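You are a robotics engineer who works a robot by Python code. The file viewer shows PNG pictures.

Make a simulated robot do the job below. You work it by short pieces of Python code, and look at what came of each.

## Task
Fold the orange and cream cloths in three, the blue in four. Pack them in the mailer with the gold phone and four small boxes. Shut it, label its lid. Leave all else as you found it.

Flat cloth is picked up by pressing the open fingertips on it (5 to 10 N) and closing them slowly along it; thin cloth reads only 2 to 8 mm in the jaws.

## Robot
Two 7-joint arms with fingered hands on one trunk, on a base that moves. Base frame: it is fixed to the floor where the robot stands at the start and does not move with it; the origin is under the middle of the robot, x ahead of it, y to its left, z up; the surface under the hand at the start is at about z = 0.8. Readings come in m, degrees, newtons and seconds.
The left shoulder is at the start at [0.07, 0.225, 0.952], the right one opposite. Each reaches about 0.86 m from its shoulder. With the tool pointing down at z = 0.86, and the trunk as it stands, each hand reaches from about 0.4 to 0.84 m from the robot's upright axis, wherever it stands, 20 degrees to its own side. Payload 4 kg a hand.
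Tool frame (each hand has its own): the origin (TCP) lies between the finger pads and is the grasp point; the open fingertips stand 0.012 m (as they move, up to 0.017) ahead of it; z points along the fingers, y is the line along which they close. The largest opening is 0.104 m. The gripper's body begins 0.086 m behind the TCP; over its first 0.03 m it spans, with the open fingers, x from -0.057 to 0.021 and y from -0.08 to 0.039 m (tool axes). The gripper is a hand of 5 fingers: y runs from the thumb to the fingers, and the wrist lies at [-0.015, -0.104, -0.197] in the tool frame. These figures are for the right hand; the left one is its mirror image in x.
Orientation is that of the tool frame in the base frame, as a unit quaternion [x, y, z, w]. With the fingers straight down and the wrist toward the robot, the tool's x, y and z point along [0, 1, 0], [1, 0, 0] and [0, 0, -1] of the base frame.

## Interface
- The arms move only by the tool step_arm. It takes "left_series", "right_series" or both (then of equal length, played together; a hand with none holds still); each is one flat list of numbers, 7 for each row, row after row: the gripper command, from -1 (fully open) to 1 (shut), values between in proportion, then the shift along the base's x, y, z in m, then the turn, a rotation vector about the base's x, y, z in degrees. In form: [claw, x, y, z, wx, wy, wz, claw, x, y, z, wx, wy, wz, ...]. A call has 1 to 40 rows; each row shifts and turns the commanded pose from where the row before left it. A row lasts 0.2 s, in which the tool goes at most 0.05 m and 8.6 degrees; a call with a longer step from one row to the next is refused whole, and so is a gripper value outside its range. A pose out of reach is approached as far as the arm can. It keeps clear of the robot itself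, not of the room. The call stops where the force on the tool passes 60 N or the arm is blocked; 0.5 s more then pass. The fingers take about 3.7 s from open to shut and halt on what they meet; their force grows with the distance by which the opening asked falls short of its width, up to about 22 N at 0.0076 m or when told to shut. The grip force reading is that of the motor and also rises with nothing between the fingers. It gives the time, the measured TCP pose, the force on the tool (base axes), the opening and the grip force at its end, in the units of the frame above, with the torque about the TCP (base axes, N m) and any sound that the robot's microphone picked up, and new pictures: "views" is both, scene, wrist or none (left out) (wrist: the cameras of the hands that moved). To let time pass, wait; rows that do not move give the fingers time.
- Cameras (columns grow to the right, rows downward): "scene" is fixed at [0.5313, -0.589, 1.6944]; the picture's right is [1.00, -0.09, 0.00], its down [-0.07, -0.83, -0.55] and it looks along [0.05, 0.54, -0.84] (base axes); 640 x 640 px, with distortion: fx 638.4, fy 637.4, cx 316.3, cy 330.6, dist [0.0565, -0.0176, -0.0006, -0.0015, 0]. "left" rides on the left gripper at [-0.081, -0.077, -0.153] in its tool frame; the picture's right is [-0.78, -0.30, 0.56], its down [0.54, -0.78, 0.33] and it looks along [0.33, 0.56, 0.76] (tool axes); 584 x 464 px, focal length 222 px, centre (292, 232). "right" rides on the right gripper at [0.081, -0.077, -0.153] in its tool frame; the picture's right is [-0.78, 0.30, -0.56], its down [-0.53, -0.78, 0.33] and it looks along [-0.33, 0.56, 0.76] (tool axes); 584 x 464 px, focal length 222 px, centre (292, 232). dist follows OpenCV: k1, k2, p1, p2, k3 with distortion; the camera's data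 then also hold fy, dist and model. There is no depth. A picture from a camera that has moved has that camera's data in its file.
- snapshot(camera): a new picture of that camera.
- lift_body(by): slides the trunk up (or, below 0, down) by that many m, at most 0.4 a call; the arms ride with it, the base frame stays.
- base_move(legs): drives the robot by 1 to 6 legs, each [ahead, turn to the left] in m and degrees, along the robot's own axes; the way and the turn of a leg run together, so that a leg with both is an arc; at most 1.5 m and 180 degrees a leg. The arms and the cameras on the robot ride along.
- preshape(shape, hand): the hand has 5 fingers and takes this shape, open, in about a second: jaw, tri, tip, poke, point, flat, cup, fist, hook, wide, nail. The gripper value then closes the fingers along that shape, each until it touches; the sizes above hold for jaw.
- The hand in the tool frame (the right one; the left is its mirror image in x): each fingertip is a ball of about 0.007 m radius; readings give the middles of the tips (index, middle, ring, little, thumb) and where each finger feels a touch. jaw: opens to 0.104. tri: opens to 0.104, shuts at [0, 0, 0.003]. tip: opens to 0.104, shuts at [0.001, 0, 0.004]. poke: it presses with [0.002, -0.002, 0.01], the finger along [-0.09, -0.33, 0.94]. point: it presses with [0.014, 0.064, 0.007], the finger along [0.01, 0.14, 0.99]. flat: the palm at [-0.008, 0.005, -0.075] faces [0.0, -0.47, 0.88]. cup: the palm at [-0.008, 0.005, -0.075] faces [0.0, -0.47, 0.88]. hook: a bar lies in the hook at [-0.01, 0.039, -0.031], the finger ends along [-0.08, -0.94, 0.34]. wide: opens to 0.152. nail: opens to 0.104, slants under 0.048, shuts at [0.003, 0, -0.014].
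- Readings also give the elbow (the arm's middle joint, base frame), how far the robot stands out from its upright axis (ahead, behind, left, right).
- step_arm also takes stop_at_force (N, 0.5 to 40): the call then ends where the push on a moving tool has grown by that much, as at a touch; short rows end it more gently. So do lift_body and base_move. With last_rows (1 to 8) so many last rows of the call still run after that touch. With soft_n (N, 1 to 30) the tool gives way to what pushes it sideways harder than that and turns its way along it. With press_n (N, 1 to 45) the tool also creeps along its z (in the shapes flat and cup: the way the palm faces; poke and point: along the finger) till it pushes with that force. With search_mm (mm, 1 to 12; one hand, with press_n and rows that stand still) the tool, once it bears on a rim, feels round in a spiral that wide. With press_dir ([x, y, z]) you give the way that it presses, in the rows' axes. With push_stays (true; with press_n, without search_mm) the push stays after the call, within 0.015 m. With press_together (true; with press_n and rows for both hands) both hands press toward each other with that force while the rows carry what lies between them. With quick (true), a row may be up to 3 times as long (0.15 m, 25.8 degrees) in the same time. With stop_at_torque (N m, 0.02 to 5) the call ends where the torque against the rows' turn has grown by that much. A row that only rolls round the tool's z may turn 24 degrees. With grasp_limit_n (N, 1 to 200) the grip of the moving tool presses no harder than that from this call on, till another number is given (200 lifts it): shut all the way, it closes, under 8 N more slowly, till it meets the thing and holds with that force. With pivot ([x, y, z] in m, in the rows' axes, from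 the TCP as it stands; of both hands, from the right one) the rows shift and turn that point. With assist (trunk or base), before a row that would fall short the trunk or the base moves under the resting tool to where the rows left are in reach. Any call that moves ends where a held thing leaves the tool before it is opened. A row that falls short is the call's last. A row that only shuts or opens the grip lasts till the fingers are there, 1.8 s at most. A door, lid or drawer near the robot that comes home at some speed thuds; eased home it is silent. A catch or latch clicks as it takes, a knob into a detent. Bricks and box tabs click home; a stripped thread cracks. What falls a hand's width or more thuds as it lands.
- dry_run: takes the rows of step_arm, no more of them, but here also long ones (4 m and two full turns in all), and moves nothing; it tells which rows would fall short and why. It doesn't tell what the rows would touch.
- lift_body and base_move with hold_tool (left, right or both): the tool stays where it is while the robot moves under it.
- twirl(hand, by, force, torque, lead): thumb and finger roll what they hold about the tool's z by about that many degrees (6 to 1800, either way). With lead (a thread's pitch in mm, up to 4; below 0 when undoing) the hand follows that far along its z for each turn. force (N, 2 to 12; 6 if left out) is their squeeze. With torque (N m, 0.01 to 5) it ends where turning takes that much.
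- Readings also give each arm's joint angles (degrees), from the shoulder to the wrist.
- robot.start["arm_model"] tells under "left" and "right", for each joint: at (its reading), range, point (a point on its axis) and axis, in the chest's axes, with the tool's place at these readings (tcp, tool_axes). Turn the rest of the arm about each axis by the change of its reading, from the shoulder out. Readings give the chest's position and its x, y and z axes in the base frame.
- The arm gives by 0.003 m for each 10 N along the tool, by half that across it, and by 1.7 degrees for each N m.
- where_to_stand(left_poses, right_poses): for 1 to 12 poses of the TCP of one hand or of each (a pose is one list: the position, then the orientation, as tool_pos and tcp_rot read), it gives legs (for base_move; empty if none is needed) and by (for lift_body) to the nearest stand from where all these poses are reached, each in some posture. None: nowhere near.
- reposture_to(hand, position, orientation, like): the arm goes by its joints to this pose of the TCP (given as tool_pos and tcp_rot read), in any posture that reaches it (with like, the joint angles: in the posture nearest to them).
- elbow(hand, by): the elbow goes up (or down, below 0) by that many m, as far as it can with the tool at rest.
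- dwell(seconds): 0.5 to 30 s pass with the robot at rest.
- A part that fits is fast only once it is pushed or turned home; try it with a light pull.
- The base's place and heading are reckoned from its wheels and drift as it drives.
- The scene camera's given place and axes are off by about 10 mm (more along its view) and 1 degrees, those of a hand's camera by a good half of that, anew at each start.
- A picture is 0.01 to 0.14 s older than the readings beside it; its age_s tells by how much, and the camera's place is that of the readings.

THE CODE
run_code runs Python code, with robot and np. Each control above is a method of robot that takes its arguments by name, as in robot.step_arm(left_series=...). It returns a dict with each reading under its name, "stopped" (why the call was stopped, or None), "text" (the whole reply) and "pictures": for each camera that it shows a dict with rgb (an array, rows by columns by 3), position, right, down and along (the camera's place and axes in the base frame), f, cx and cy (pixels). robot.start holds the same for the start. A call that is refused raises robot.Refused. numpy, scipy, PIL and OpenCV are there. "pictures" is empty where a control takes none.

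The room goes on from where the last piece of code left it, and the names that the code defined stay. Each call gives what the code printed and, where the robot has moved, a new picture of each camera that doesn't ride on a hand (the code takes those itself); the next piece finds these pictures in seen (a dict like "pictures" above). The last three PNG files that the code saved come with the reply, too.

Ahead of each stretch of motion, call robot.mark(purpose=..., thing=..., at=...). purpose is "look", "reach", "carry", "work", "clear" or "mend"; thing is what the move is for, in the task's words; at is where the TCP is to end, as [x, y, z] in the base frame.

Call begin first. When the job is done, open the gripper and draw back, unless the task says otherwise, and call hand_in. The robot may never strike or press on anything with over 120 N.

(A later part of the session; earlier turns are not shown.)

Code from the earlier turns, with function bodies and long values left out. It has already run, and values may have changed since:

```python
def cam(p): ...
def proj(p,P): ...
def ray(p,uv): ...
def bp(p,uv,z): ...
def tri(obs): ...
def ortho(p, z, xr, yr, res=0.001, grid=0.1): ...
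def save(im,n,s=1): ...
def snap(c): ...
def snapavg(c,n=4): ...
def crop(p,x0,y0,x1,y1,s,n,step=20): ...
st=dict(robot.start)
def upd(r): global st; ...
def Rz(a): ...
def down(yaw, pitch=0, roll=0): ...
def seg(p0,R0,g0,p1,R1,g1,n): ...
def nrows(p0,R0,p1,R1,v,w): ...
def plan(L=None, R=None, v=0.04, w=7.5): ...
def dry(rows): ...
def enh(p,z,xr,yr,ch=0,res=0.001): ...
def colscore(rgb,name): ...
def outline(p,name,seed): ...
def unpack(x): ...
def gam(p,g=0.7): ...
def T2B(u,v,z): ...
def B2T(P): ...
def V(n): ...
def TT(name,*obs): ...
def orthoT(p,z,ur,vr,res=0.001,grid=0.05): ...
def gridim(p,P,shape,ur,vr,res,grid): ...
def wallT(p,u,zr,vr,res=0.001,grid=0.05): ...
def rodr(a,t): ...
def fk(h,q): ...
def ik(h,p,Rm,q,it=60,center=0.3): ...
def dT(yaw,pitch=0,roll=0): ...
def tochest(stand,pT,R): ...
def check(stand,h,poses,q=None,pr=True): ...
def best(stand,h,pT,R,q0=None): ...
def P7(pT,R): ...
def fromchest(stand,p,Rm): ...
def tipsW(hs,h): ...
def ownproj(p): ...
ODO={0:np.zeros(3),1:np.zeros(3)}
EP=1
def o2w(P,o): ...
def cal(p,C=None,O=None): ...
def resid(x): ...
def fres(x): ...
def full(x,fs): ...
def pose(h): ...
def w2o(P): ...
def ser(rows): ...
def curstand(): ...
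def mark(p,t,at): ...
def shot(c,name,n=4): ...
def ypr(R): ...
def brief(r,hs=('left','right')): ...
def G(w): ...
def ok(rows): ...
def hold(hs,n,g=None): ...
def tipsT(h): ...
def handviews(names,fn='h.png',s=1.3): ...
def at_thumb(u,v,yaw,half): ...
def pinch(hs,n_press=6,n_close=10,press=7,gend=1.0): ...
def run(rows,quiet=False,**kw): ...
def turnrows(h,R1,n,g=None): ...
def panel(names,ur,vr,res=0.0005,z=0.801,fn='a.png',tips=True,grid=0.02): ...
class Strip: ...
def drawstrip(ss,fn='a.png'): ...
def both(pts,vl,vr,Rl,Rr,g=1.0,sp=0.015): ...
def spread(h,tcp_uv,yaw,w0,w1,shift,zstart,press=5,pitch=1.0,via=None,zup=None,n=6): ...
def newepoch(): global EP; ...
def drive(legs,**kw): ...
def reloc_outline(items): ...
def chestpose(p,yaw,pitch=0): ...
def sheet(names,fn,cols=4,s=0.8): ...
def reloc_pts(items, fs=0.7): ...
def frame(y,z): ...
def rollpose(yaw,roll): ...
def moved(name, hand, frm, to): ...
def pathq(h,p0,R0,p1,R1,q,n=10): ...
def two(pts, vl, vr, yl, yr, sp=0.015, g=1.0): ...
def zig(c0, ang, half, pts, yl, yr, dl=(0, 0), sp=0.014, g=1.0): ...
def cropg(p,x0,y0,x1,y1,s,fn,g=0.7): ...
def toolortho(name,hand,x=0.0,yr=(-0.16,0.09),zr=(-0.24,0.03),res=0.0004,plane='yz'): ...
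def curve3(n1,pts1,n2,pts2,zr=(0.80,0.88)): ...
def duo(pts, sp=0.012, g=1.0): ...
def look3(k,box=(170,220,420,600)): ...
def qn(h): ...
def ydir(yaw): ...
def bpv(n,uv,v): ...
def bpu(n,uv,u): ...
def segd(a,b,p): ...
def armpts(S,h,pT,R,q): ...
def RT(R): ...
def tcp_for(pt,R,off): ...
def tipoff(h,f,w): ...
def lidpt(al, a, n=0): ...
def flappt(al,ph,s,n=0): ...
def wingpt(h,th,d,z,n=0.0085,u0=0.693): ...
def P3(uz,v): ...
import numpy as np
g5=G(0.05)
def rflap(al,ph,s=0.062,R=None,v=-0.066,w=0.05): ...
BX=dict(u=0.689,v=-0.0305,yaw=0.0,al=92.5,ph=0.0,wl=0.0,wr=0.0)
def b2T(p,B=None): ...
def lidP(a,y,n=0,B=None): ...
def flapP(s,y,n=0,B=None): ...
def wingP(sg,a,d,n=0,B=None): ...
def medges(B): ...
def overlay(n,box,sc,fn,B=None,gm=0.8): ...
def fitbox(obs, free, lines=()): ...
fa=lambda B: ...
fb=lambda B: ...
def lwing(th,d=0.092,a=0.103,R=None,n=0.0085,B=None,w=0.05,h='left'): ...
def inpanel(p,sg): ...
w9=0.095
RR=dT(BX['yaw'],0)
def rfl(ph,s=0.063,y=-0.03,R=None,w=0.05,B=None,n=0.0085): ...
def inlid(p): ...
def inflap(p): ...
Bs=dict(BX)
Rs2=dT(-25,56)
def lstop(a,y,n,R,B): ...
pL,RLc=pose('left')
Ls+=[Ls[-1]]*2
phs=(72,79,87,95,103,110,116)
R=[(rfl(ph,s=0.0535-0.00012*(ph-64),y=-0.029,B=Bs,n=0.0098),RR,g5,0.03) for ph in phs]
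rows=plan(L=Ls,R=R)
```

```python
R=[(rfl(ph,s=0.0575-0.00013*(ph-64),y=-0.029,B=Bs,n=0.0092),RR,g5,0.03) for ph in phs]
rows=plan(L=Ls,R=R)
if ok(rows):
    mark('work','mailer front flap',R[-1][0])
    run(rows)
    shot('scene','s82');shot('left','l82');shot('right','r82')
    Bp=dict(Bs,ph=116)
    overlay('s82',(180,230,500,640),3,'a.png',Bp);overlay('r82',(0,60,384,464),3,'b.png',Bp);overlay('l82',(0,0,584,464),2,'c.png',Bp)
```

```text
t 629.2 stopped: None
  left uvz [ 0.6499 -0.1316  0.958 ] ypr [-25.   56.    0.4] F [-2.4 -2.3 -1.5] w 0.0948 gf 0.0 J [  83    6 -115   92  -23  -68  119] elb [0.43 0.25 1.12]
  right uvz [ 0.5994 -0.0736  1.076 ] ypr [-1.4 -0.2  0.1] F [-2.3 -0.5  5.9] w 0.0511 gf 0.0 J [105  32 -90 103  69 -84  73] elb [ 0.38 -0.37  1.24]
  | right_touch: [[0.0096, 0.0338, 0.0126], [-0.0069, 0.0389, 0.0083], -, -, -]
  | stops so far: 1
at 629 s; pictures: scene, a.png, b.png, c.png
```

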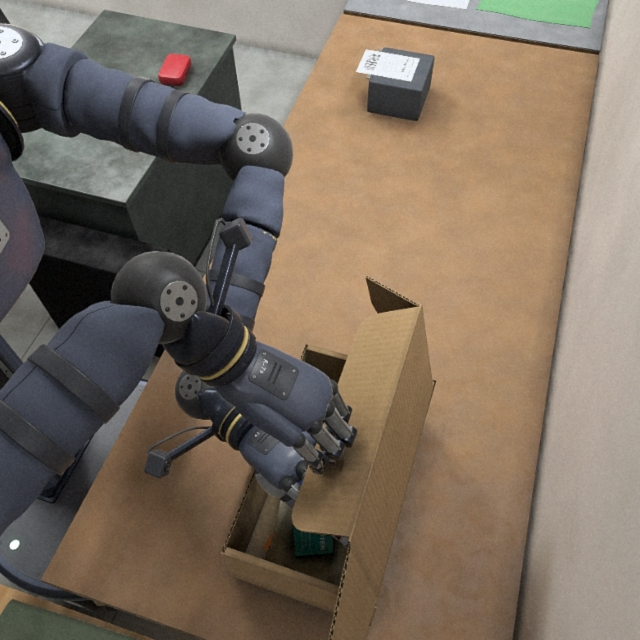

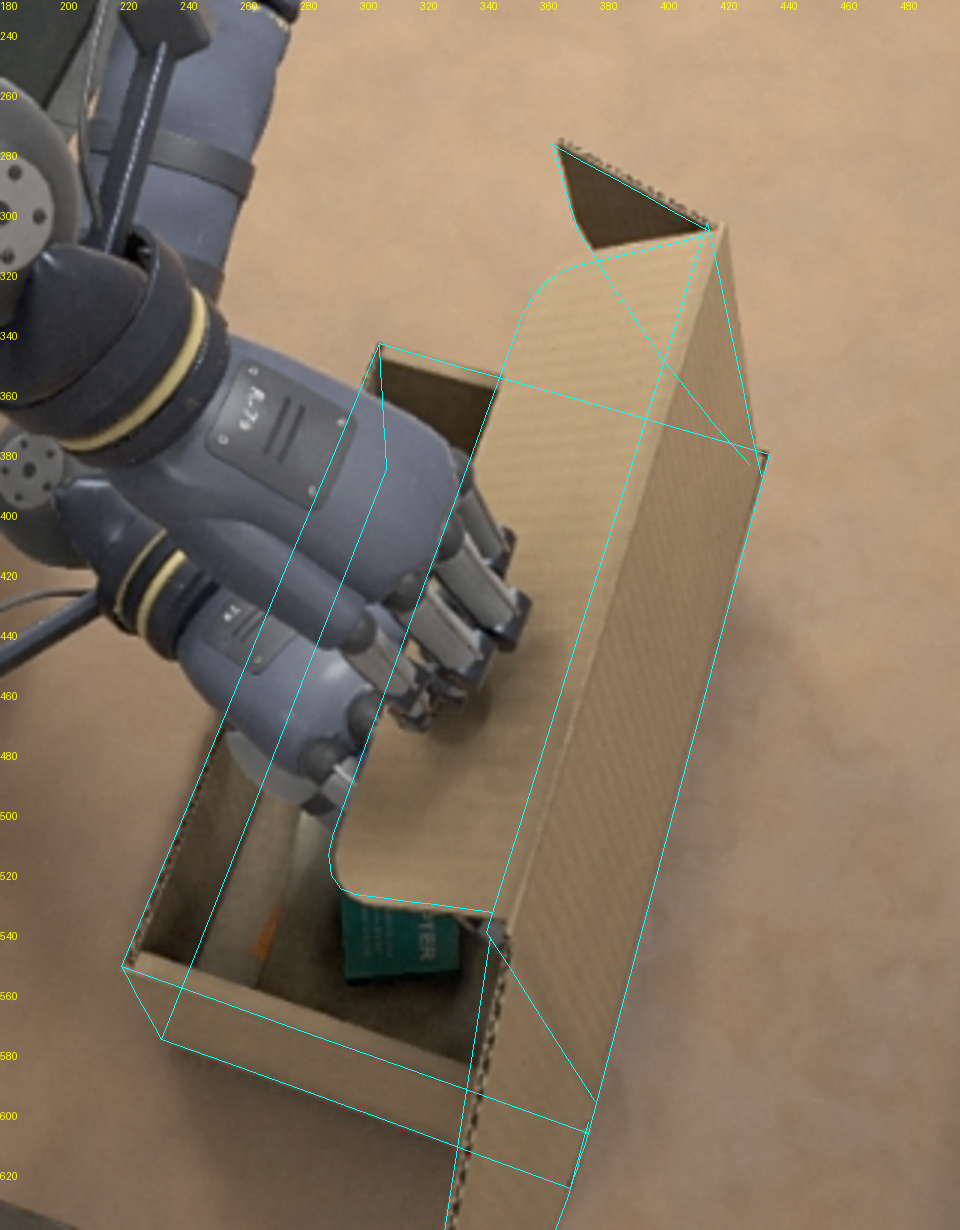

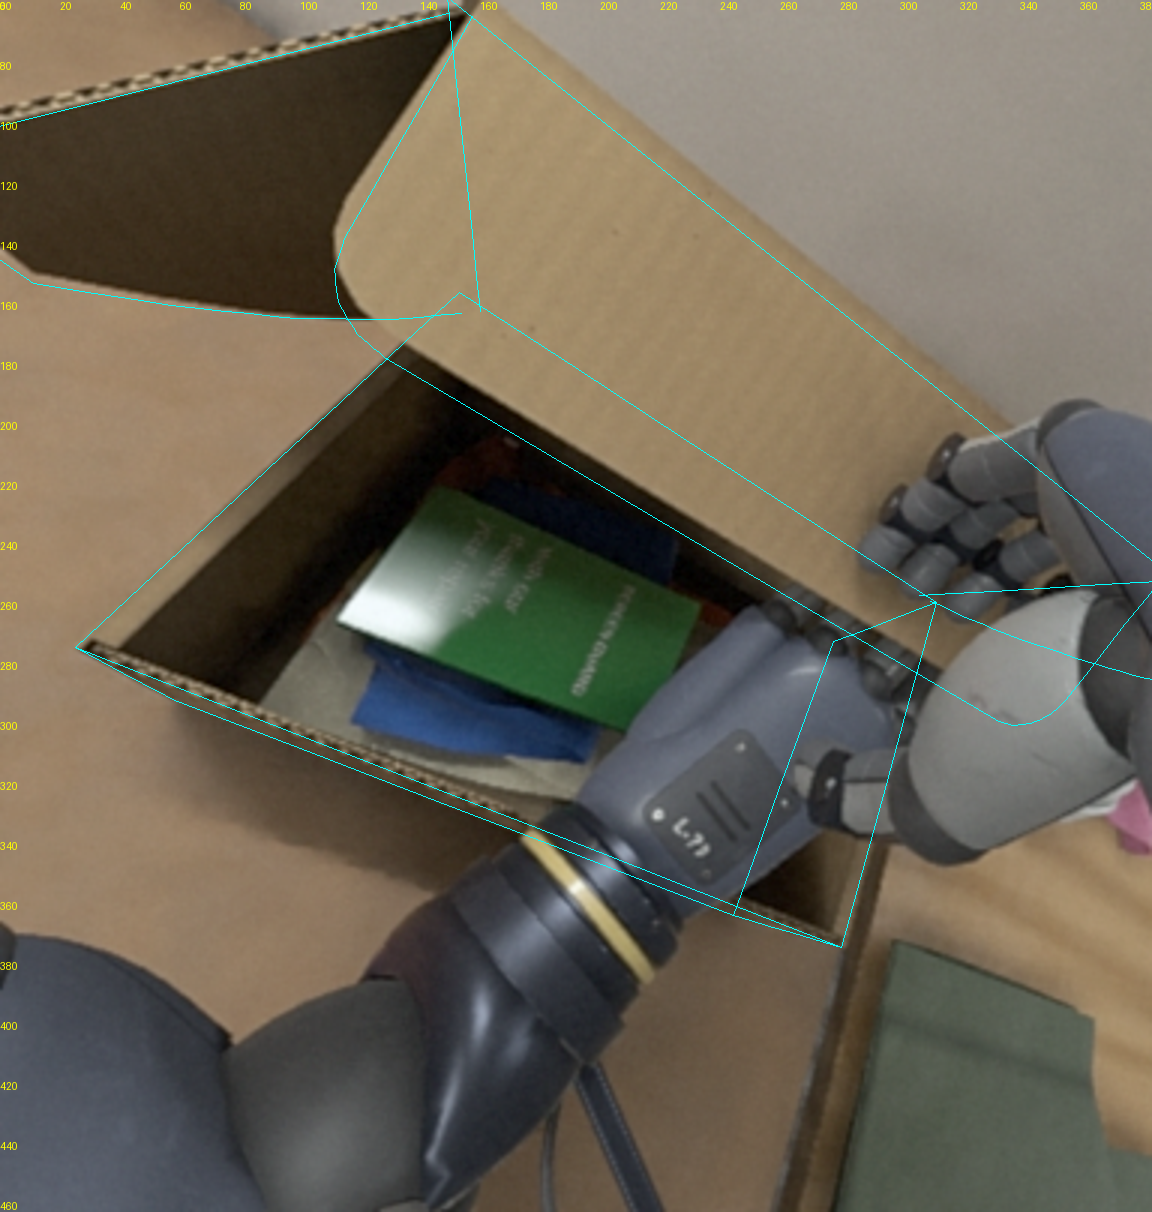

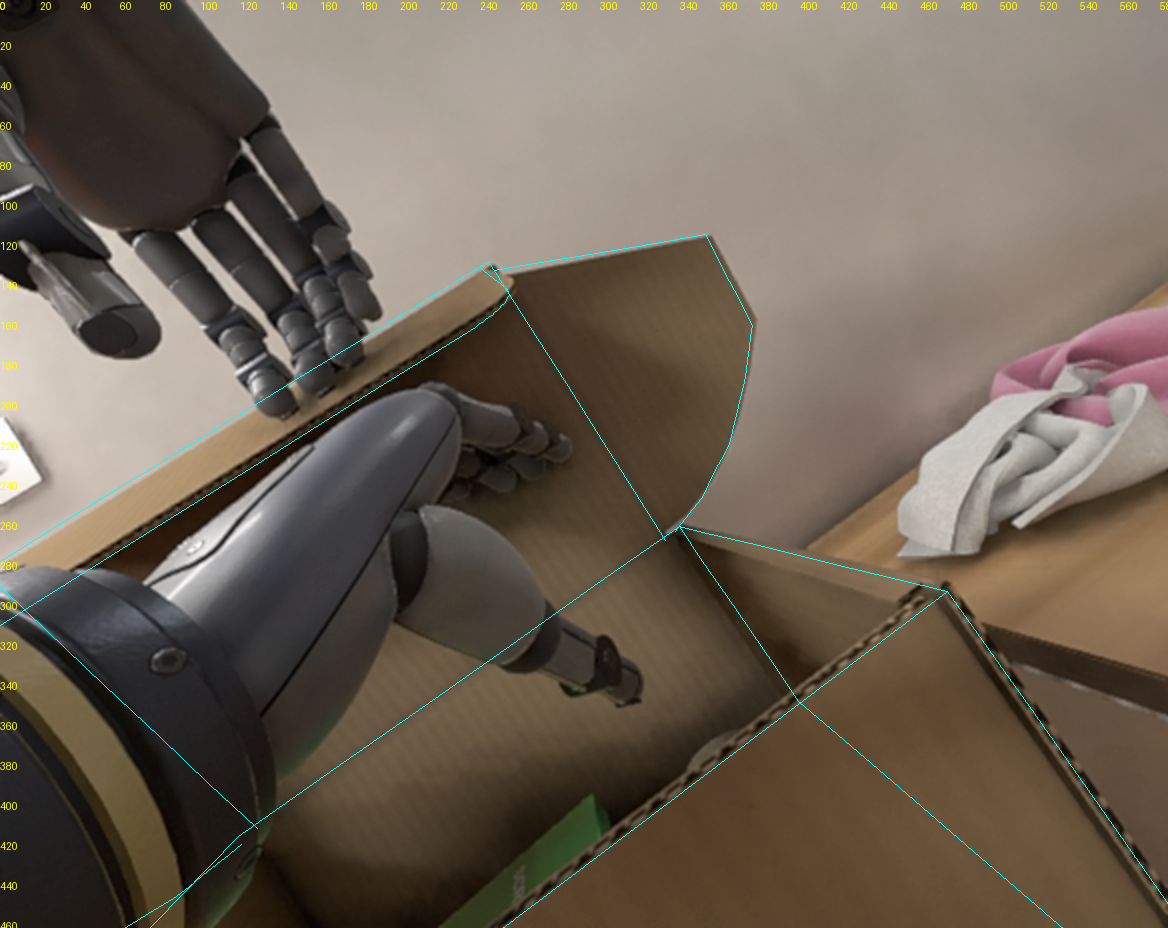

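```python
Bt=dict(BX,al=91,ph=60,wr=0)
Rs3=dT(-13,56);RW=dT(3,4,14)
def rwing(th,d=0.09,a=0.11,R=None,n=0.0085,B=None): return lwing(th,d,a,RW if R is None else R,n,B,0.05,'right')
pw=B2T(rwing(0,n=0.02));print(pw)
L=[(lstop(0.093,-0.102,-0.017,dT(-22,56),dict(BX,al=78)),dT(-22,56),G(w9)),(lstop(0.096,-0.106,-0.012,dT(-17,56),dict(BX,al=84)),dT(-17,56),G(w9)),(lstop(0.096,-0.109,-0.0085,Rs3,dict(BX,al=88)),Rs3,G(w9)),(lstop(0.096,-0.109,-0.0085,Rs3,Bt),Rs3,G(w9))]
R=[(T2B(0.592,-0.085,1.155),dT(-1,1,2),g5,0.028),(T2B(0.63,-0.235,1.16),dT(2,3,10),g5),(T2B(pw[0]-0.004,pw[1]-0.003,1.112),RW,g5),(T2B(*pw),RW,g5,0.025)]
rows=plan(L=L,R=R);print(len(rows['right']))
check(curstand(),'left',[(B2T(l[0]),l[1]) for l in L],qn('left'))
if ok(rows):
    mark('reach','mailer right wing',R[-1][0])
    run(rows)
    shot('scene','s83');shot('left','l83');shot('right','r83')
    Bp=dict(Bt,wl=58)
    overlay('s83',(180,230,500,640),3,'a.png',Bp);overlay('r83',(0,60,384,464),3,'b.png',Bp);overlay('l83',(0,0,584,464),2,'c.png',Bp)
```

```text
[ 0.7094 -0.2755  1.0319]
14
left [ 0.649 -0.139  0.966] m 31 j2 q [ 70.   8. -98.  91. -28. -66. 102.] elb [0.41 0.26 1.05] wr [ 0.45 -0.04  0.99] wr_c [ 0.42 -0.05 -0.17]
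left [ 0.663 -0.147  0.973] m 27 j2 q [ 64.   4. -90.  86. -30. -67.  95.] elb [0.4  0.24 1.02] wr [ 0.46 -0.07  1.  ] wr_c [ 0.42 -0.08 -0.17]
left [ 0.673 -0.152  0.975] m 23 j2 q [ 61.   0. -85.  82. -32. -68.  91.] elb [0.39 0.22 1.01] wr [ 0.46 -0.09  1.  ] wr_c [ 0.43 -0.1  -0.17]
left [ 0.679 -0.152  0.975] m 23 j2 q [ 60.  -0. -83.  81. -34. -66.  90.] elb [0.39 0.21 1.  ] wr [ 0.47 -0.09  1.  ] wr_c [ 0.43 -0.1  -0.17]
t 633.0 stopped: None
  left uvz [ 0.6788 -0.1531  0.9753] ypr [-13.1  55.8  -0.2] F [-2.9 -3.6 -3.1] w 0.0948 gf 0.1 J [  77   -1 -104   81  -19  -74  107] elb [0.42 0.21 1.09]
  right uvz [ 0.7101 -0.2763  1.0283] ypr [ 3.   3.6 13.8] F [-1.3 -0.8  1. ] w 0.0496 gf 0.1 J [ 90  52 -82  80  82 -56  31] elb [ 0.31 -0.46  1.17]
  | stops so far: 1
at 633 s; pictures: scene, a.png, b.png, c.png
```

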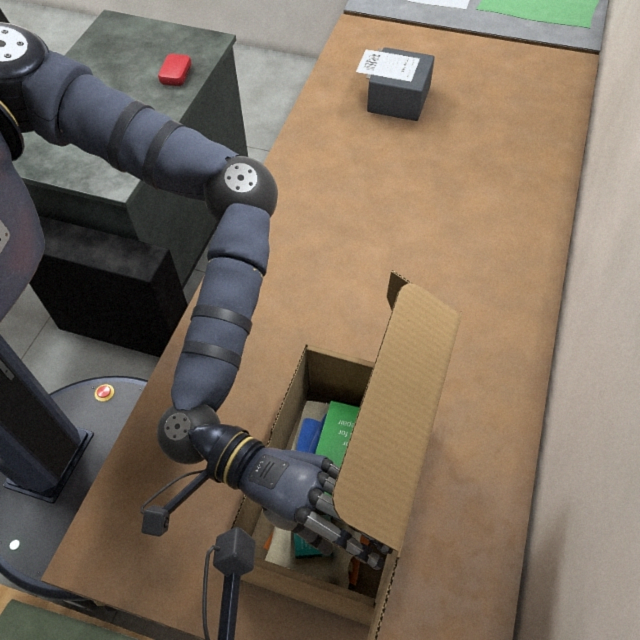

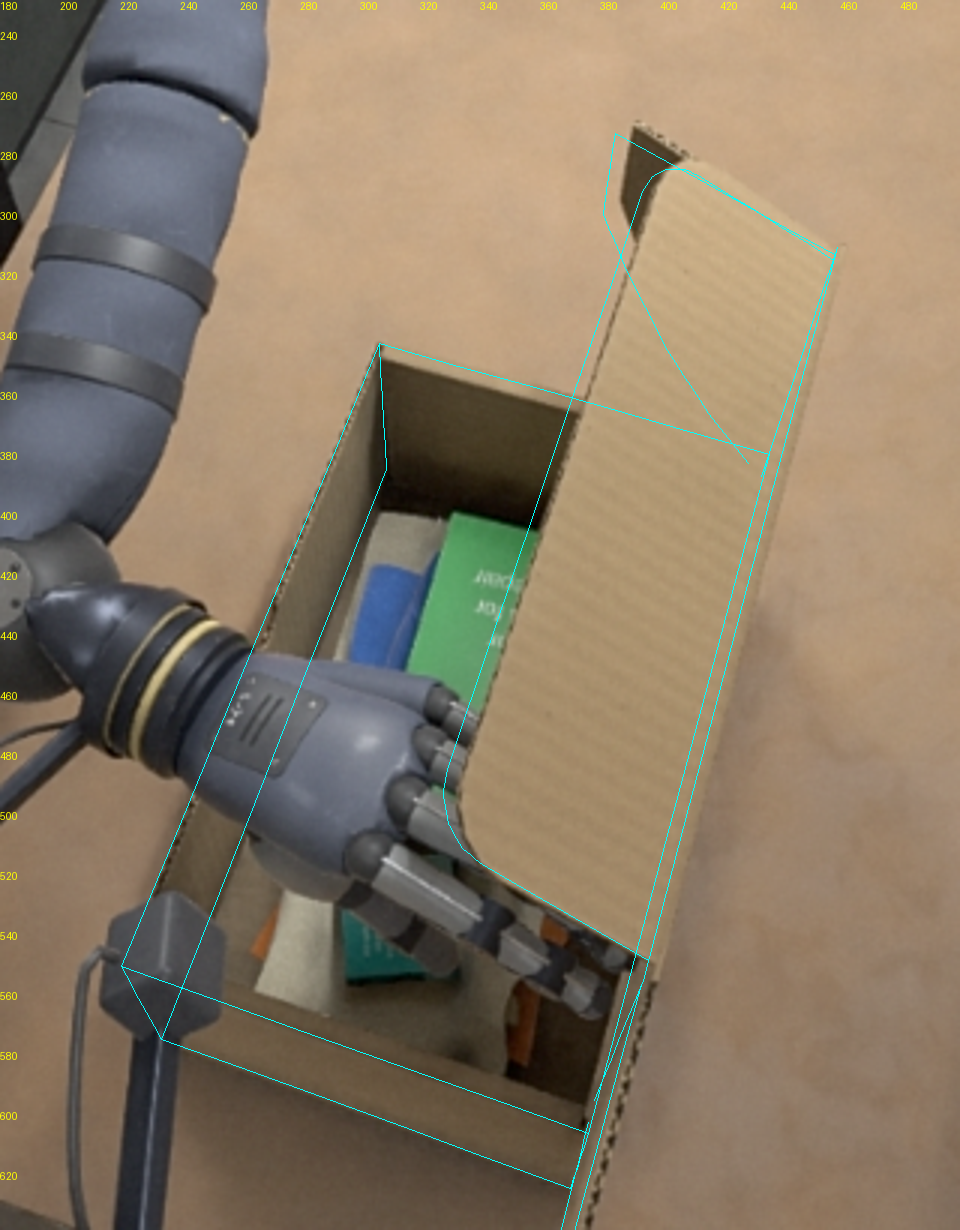

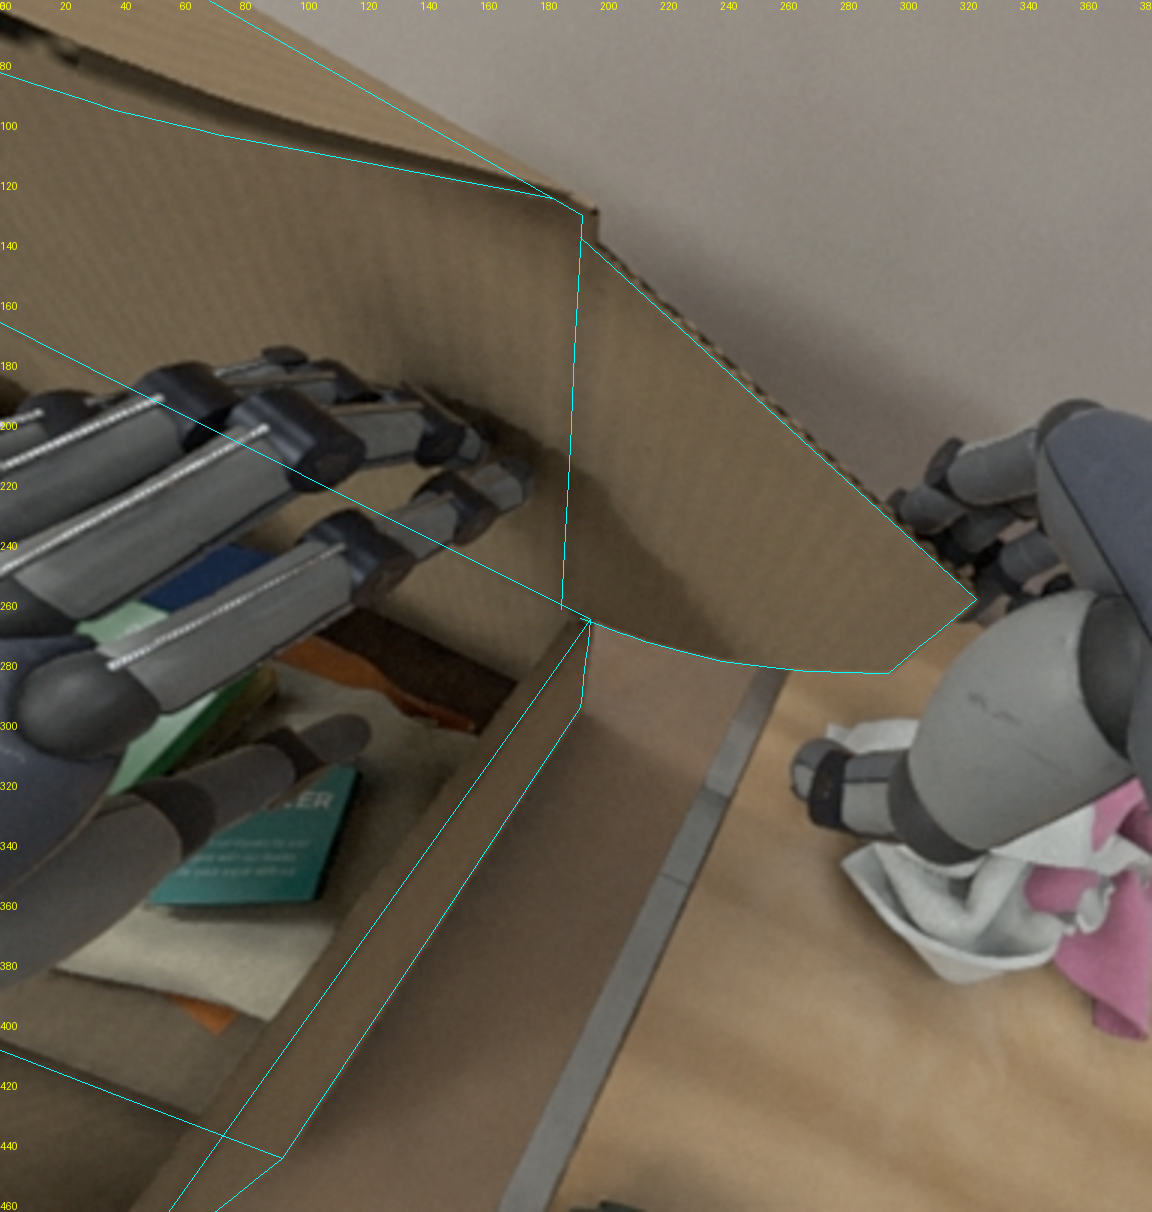

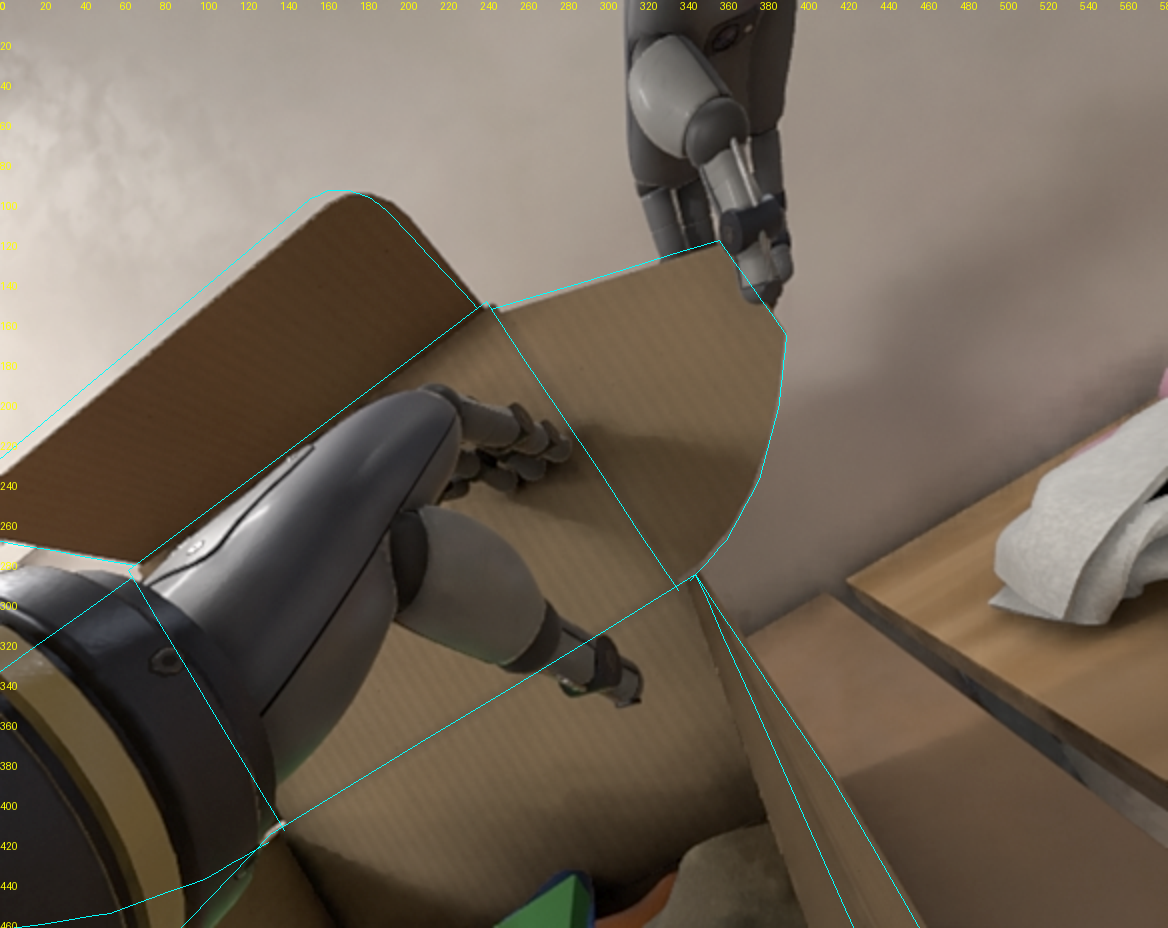

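```python
BX.update(al=91.8,ph=58,wl=54,wr=0)
Bt=dict(BX,al=91)
ths=(0,8,16,24,32,40)
R=[(rwing(th,d=0.09-0.00014*th,a=0.108-0.00018*th),RW,g5,0.014) for th in ths]
L=[(lstop(0.096-0.00016*th,-0.109,-0.0085,Rs3,Bt),Rs3,G(w9)) for th in ths]
rows=plan(L=L,R=R);print(len(rows['right']))
if ok(rows):
    mark('work','mailer right wing',R[-1][0])
    run(rows)
    shot('scene','s84');shot('left','l84');shot('right','r84')
    Bp=dict(Bt,wr=40)
    overlay('s84',(180,230,500,640),3,'a.png',Bp);overlay('r84',(0,60,384,464),3,'b.png',Bp);overlay('l84',(0,0,584,464),2,'c.png',Bp)
```

```text
6
t 634.7 stopped: None
  left uvz [ 0.6777 -0.1529  0.9699] ypr [-13.   56.5   0.1] F [-4.8 -2.3 -1.3] w 0.0948 gf 0.0 J [  76   -2 -105   80  -20  -74  108] elb [0.42 0.21 1.08]
  right uvz [ 0.6409 -0.2552  1.0248] ypr [ 3.1  4.2 14.1] F [ 1.7 -1.1  1.7] w 0.0498 gf 0.1 J [ 90  62 -84 100  76 -56  44] elb [ 0.27 -0.5   1.17]
  | left_touch: [-, -, [0.0311, 0.0583, 0.0069], -, -]
  | right_touch: [[0.01, 0.0284, 0.0034], -, -, -, -]
  | stops so far: 1
at 635 s; pictures: scene, a.png, b.png, c.png
```

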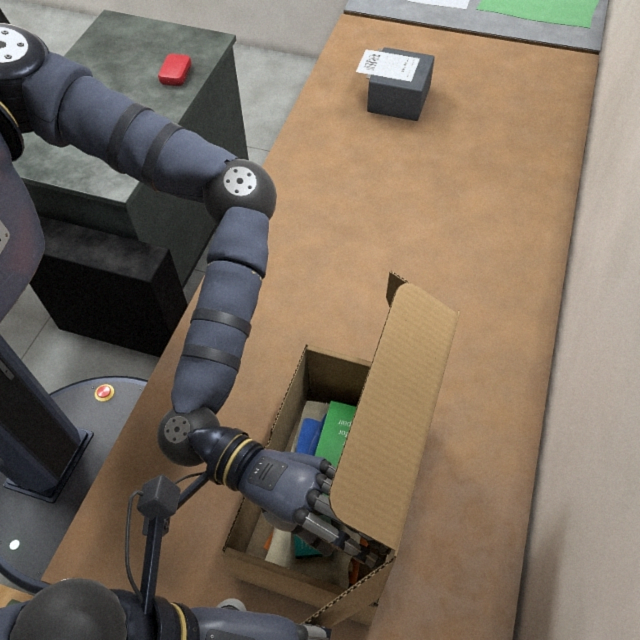

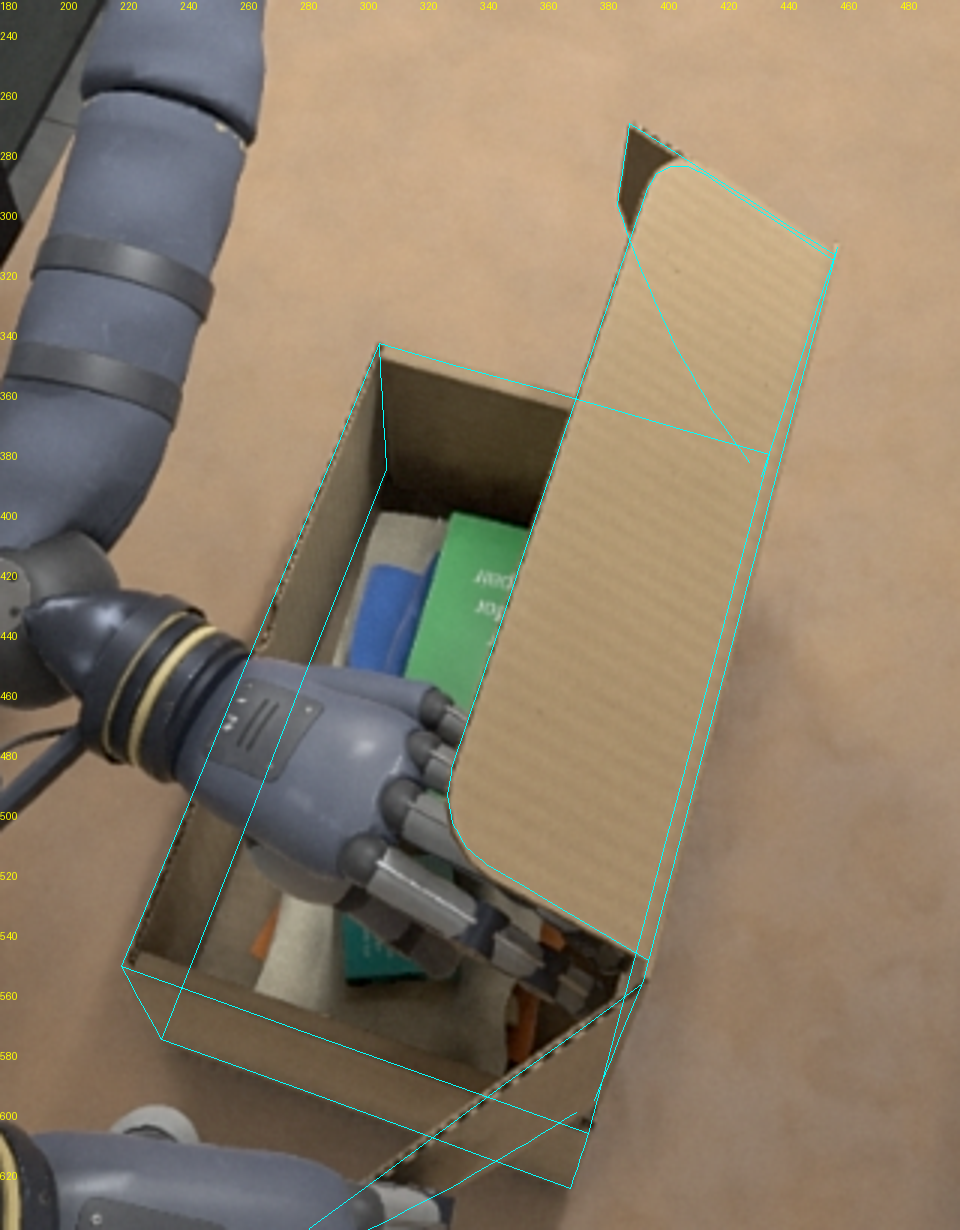

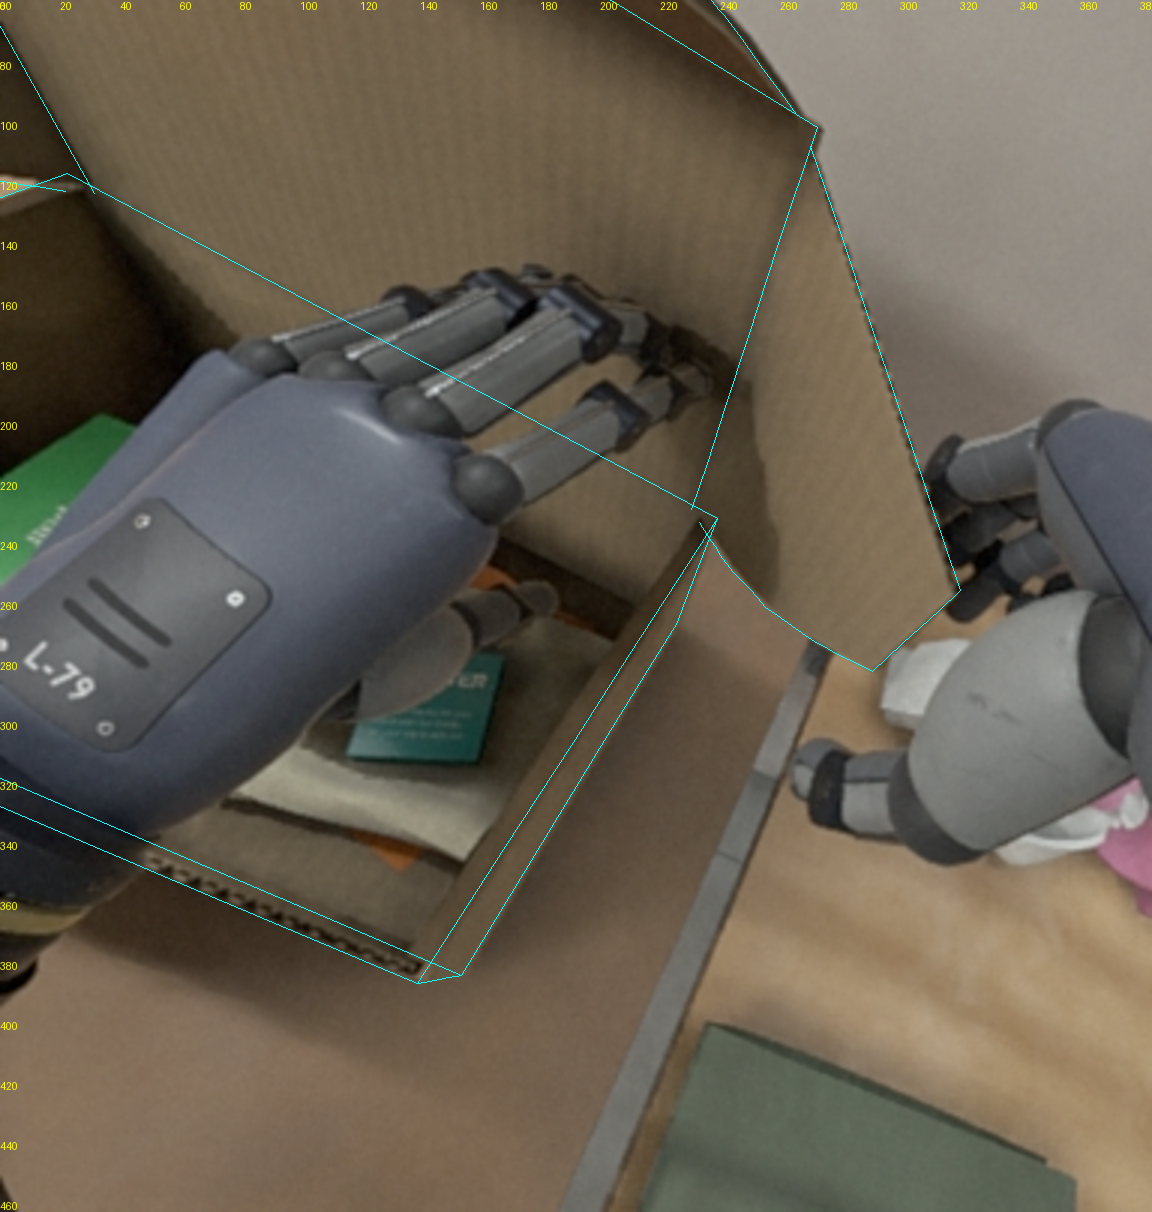

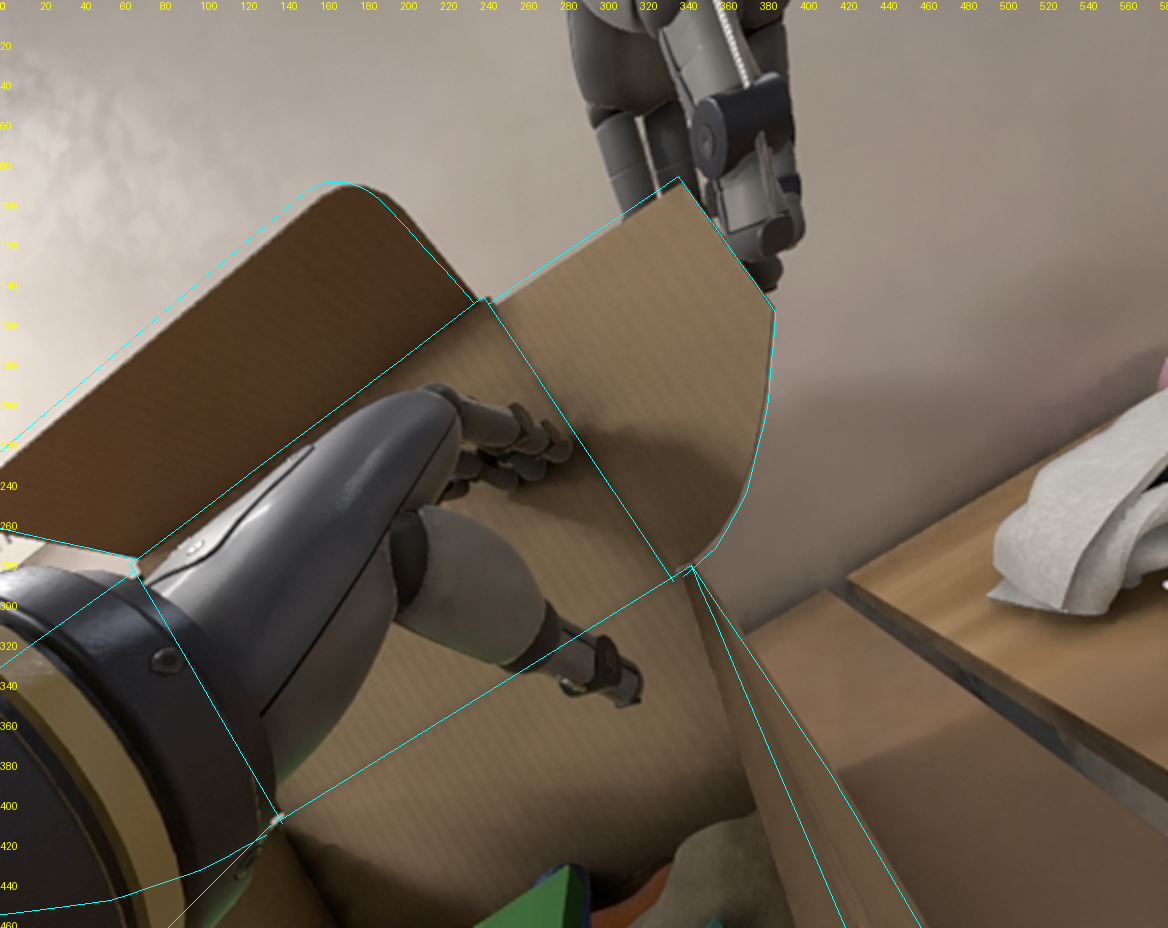

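```python
BX.update(al=91,wr=39)
print(np.array([inpanel(t,-1) for t in tipsT('right')]).round(4)[:2])
RL5=dT(-3,4,-14)
def rw2(th): return rwing(th,d=0.0845-0.0001*(th-40),a=0.1015+0.00005*(th-40))
pl=B2T(lwing(54,d=0.088,a=0.106,R=RL5,n=0.02,B=Bt));print(pl)
pL,RLc=pose('left')
R=[(rw2(th),RW,g5,0.016) for th in(49,58,67)];L=[(pL,RLc,G(w9))]*3
L+=[(T2B(0.648,-0.122,0.992),dT(-14,51),G(0.09),0.03),(T2B(0.595,-0.06,1.035),dT(-14,40),G(0.08)),(T2B(0.555,0.05,1.078),dT(-11,24,-4),G(0.066)),(T2B(0.585,0.165,1.105),dT(-5,8,-12),G(0.053)),(T2B(pl[0]-0.006,pl[1]+0.008,1.088),RL5,g5,0.03),(T2B(*pl),RL5,g5,0.025)]
R+=[(rw2(th),RW,g5) for th in(73,80,86,88,88,88)]
rows=plan(L=L,R=R);print(len(rows['right']))
check(curstand(),'left',[(B2T(l[0]),l[1]) for l in L[3:]],qn('left'))
if ok(rows):
    mark('work','mailer wings',T2B(*pl))
    run(rows)
    shot('scene','s85');shot('left','l85');shot('right','r85')
    Bp=dict(Bt,wr=88)
    overlay('s85',(180,230,500,640),3,'a.png',Bp);overlay('r85',(0,60,384,464),3,'b.png',Bp);overlay('l85',(200,60,584,464),3,'c.png',Bp)
```

```text
[[0.102  0.0853 0.0062]
 [0.0976 0.0976 0.0183]]
[0.635  0.1732 1.0293]
21
left [ 0.648 -0.122  0.992] m 30 j2 q [ 72.   7. -93.  95. -18. -75.  93.] elb [0.42 0.25 1.06] wr [ 0.44 -0.05  1.03] wr_c [ 0.41 -0.06 -0.13]
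left [ 0.595 -0.06   1.035] m 29 j4 q [ 75.  17. -84. 115.   2. -85.  82.] elb [0.42 0.31 1.09] wr [0.4  0.   1.12] wr_c [ 0.37 -0.   -0.05]
left [0.555 0.05  1.078] m 16 j4 q [ 89.  36. -79. 128.  36. -86.  82.] elb [0.38 0.41 1.16] wr [0.39 0.11 1.21] wr_c [0.35 0.1  0.05]
left [0.585 0.165 1.105] m 28 j4 q [ 95.  54. -75. 116.  68. -74.  65.] elb [0.32 0.49 1.19] wr [0.46 0.23 1.28] wr_c [0.42 0.22 0.11]
left [0.629 0.181 1.088] m 39 j4 q [ 95.  52. -78. 105.  72. -70.  59.] elb [0.33 0.48 1.19] wr [0.51 0.25 1.27] wr_c [0.48 0.24 0.1 ]
left [0.635 0.173 1.029] m 38 j4 q [ 89.  51. -81. 106.  65. -64.  62.] elb [0.33 0.48 1.16] wr [0.52 0.24 1.21] wr_c [0.49 0.23 0.04]
t 639.4 stopped: None
  left uvz [0.6357 0.1736 1.0283] ypr [ -3.    3.4 -14.2] F [-0.5 -0.8 -0.1] w 0.05 gf 0.1 J [ 88  51 -80 105  65 -65  61] elb [0.33 0.48 1.16]
  right uvz [ 0.6116 -0.1957  1.0267] ypr [ 2.9  3.5 13.9] F [-0.7 -1.9 -0.7] w 0.0503 gf 0.2 J [ 91  59 -83 109  69 -61  58] elb [ 0.29 -0.49  1.17]
  | right_touch: [[0.0114, 0.0315, 0.0048], -, -, -, -]
  | stops so far: 1
at 639 s; pictures: scene, a.png, b.png, c.png
```

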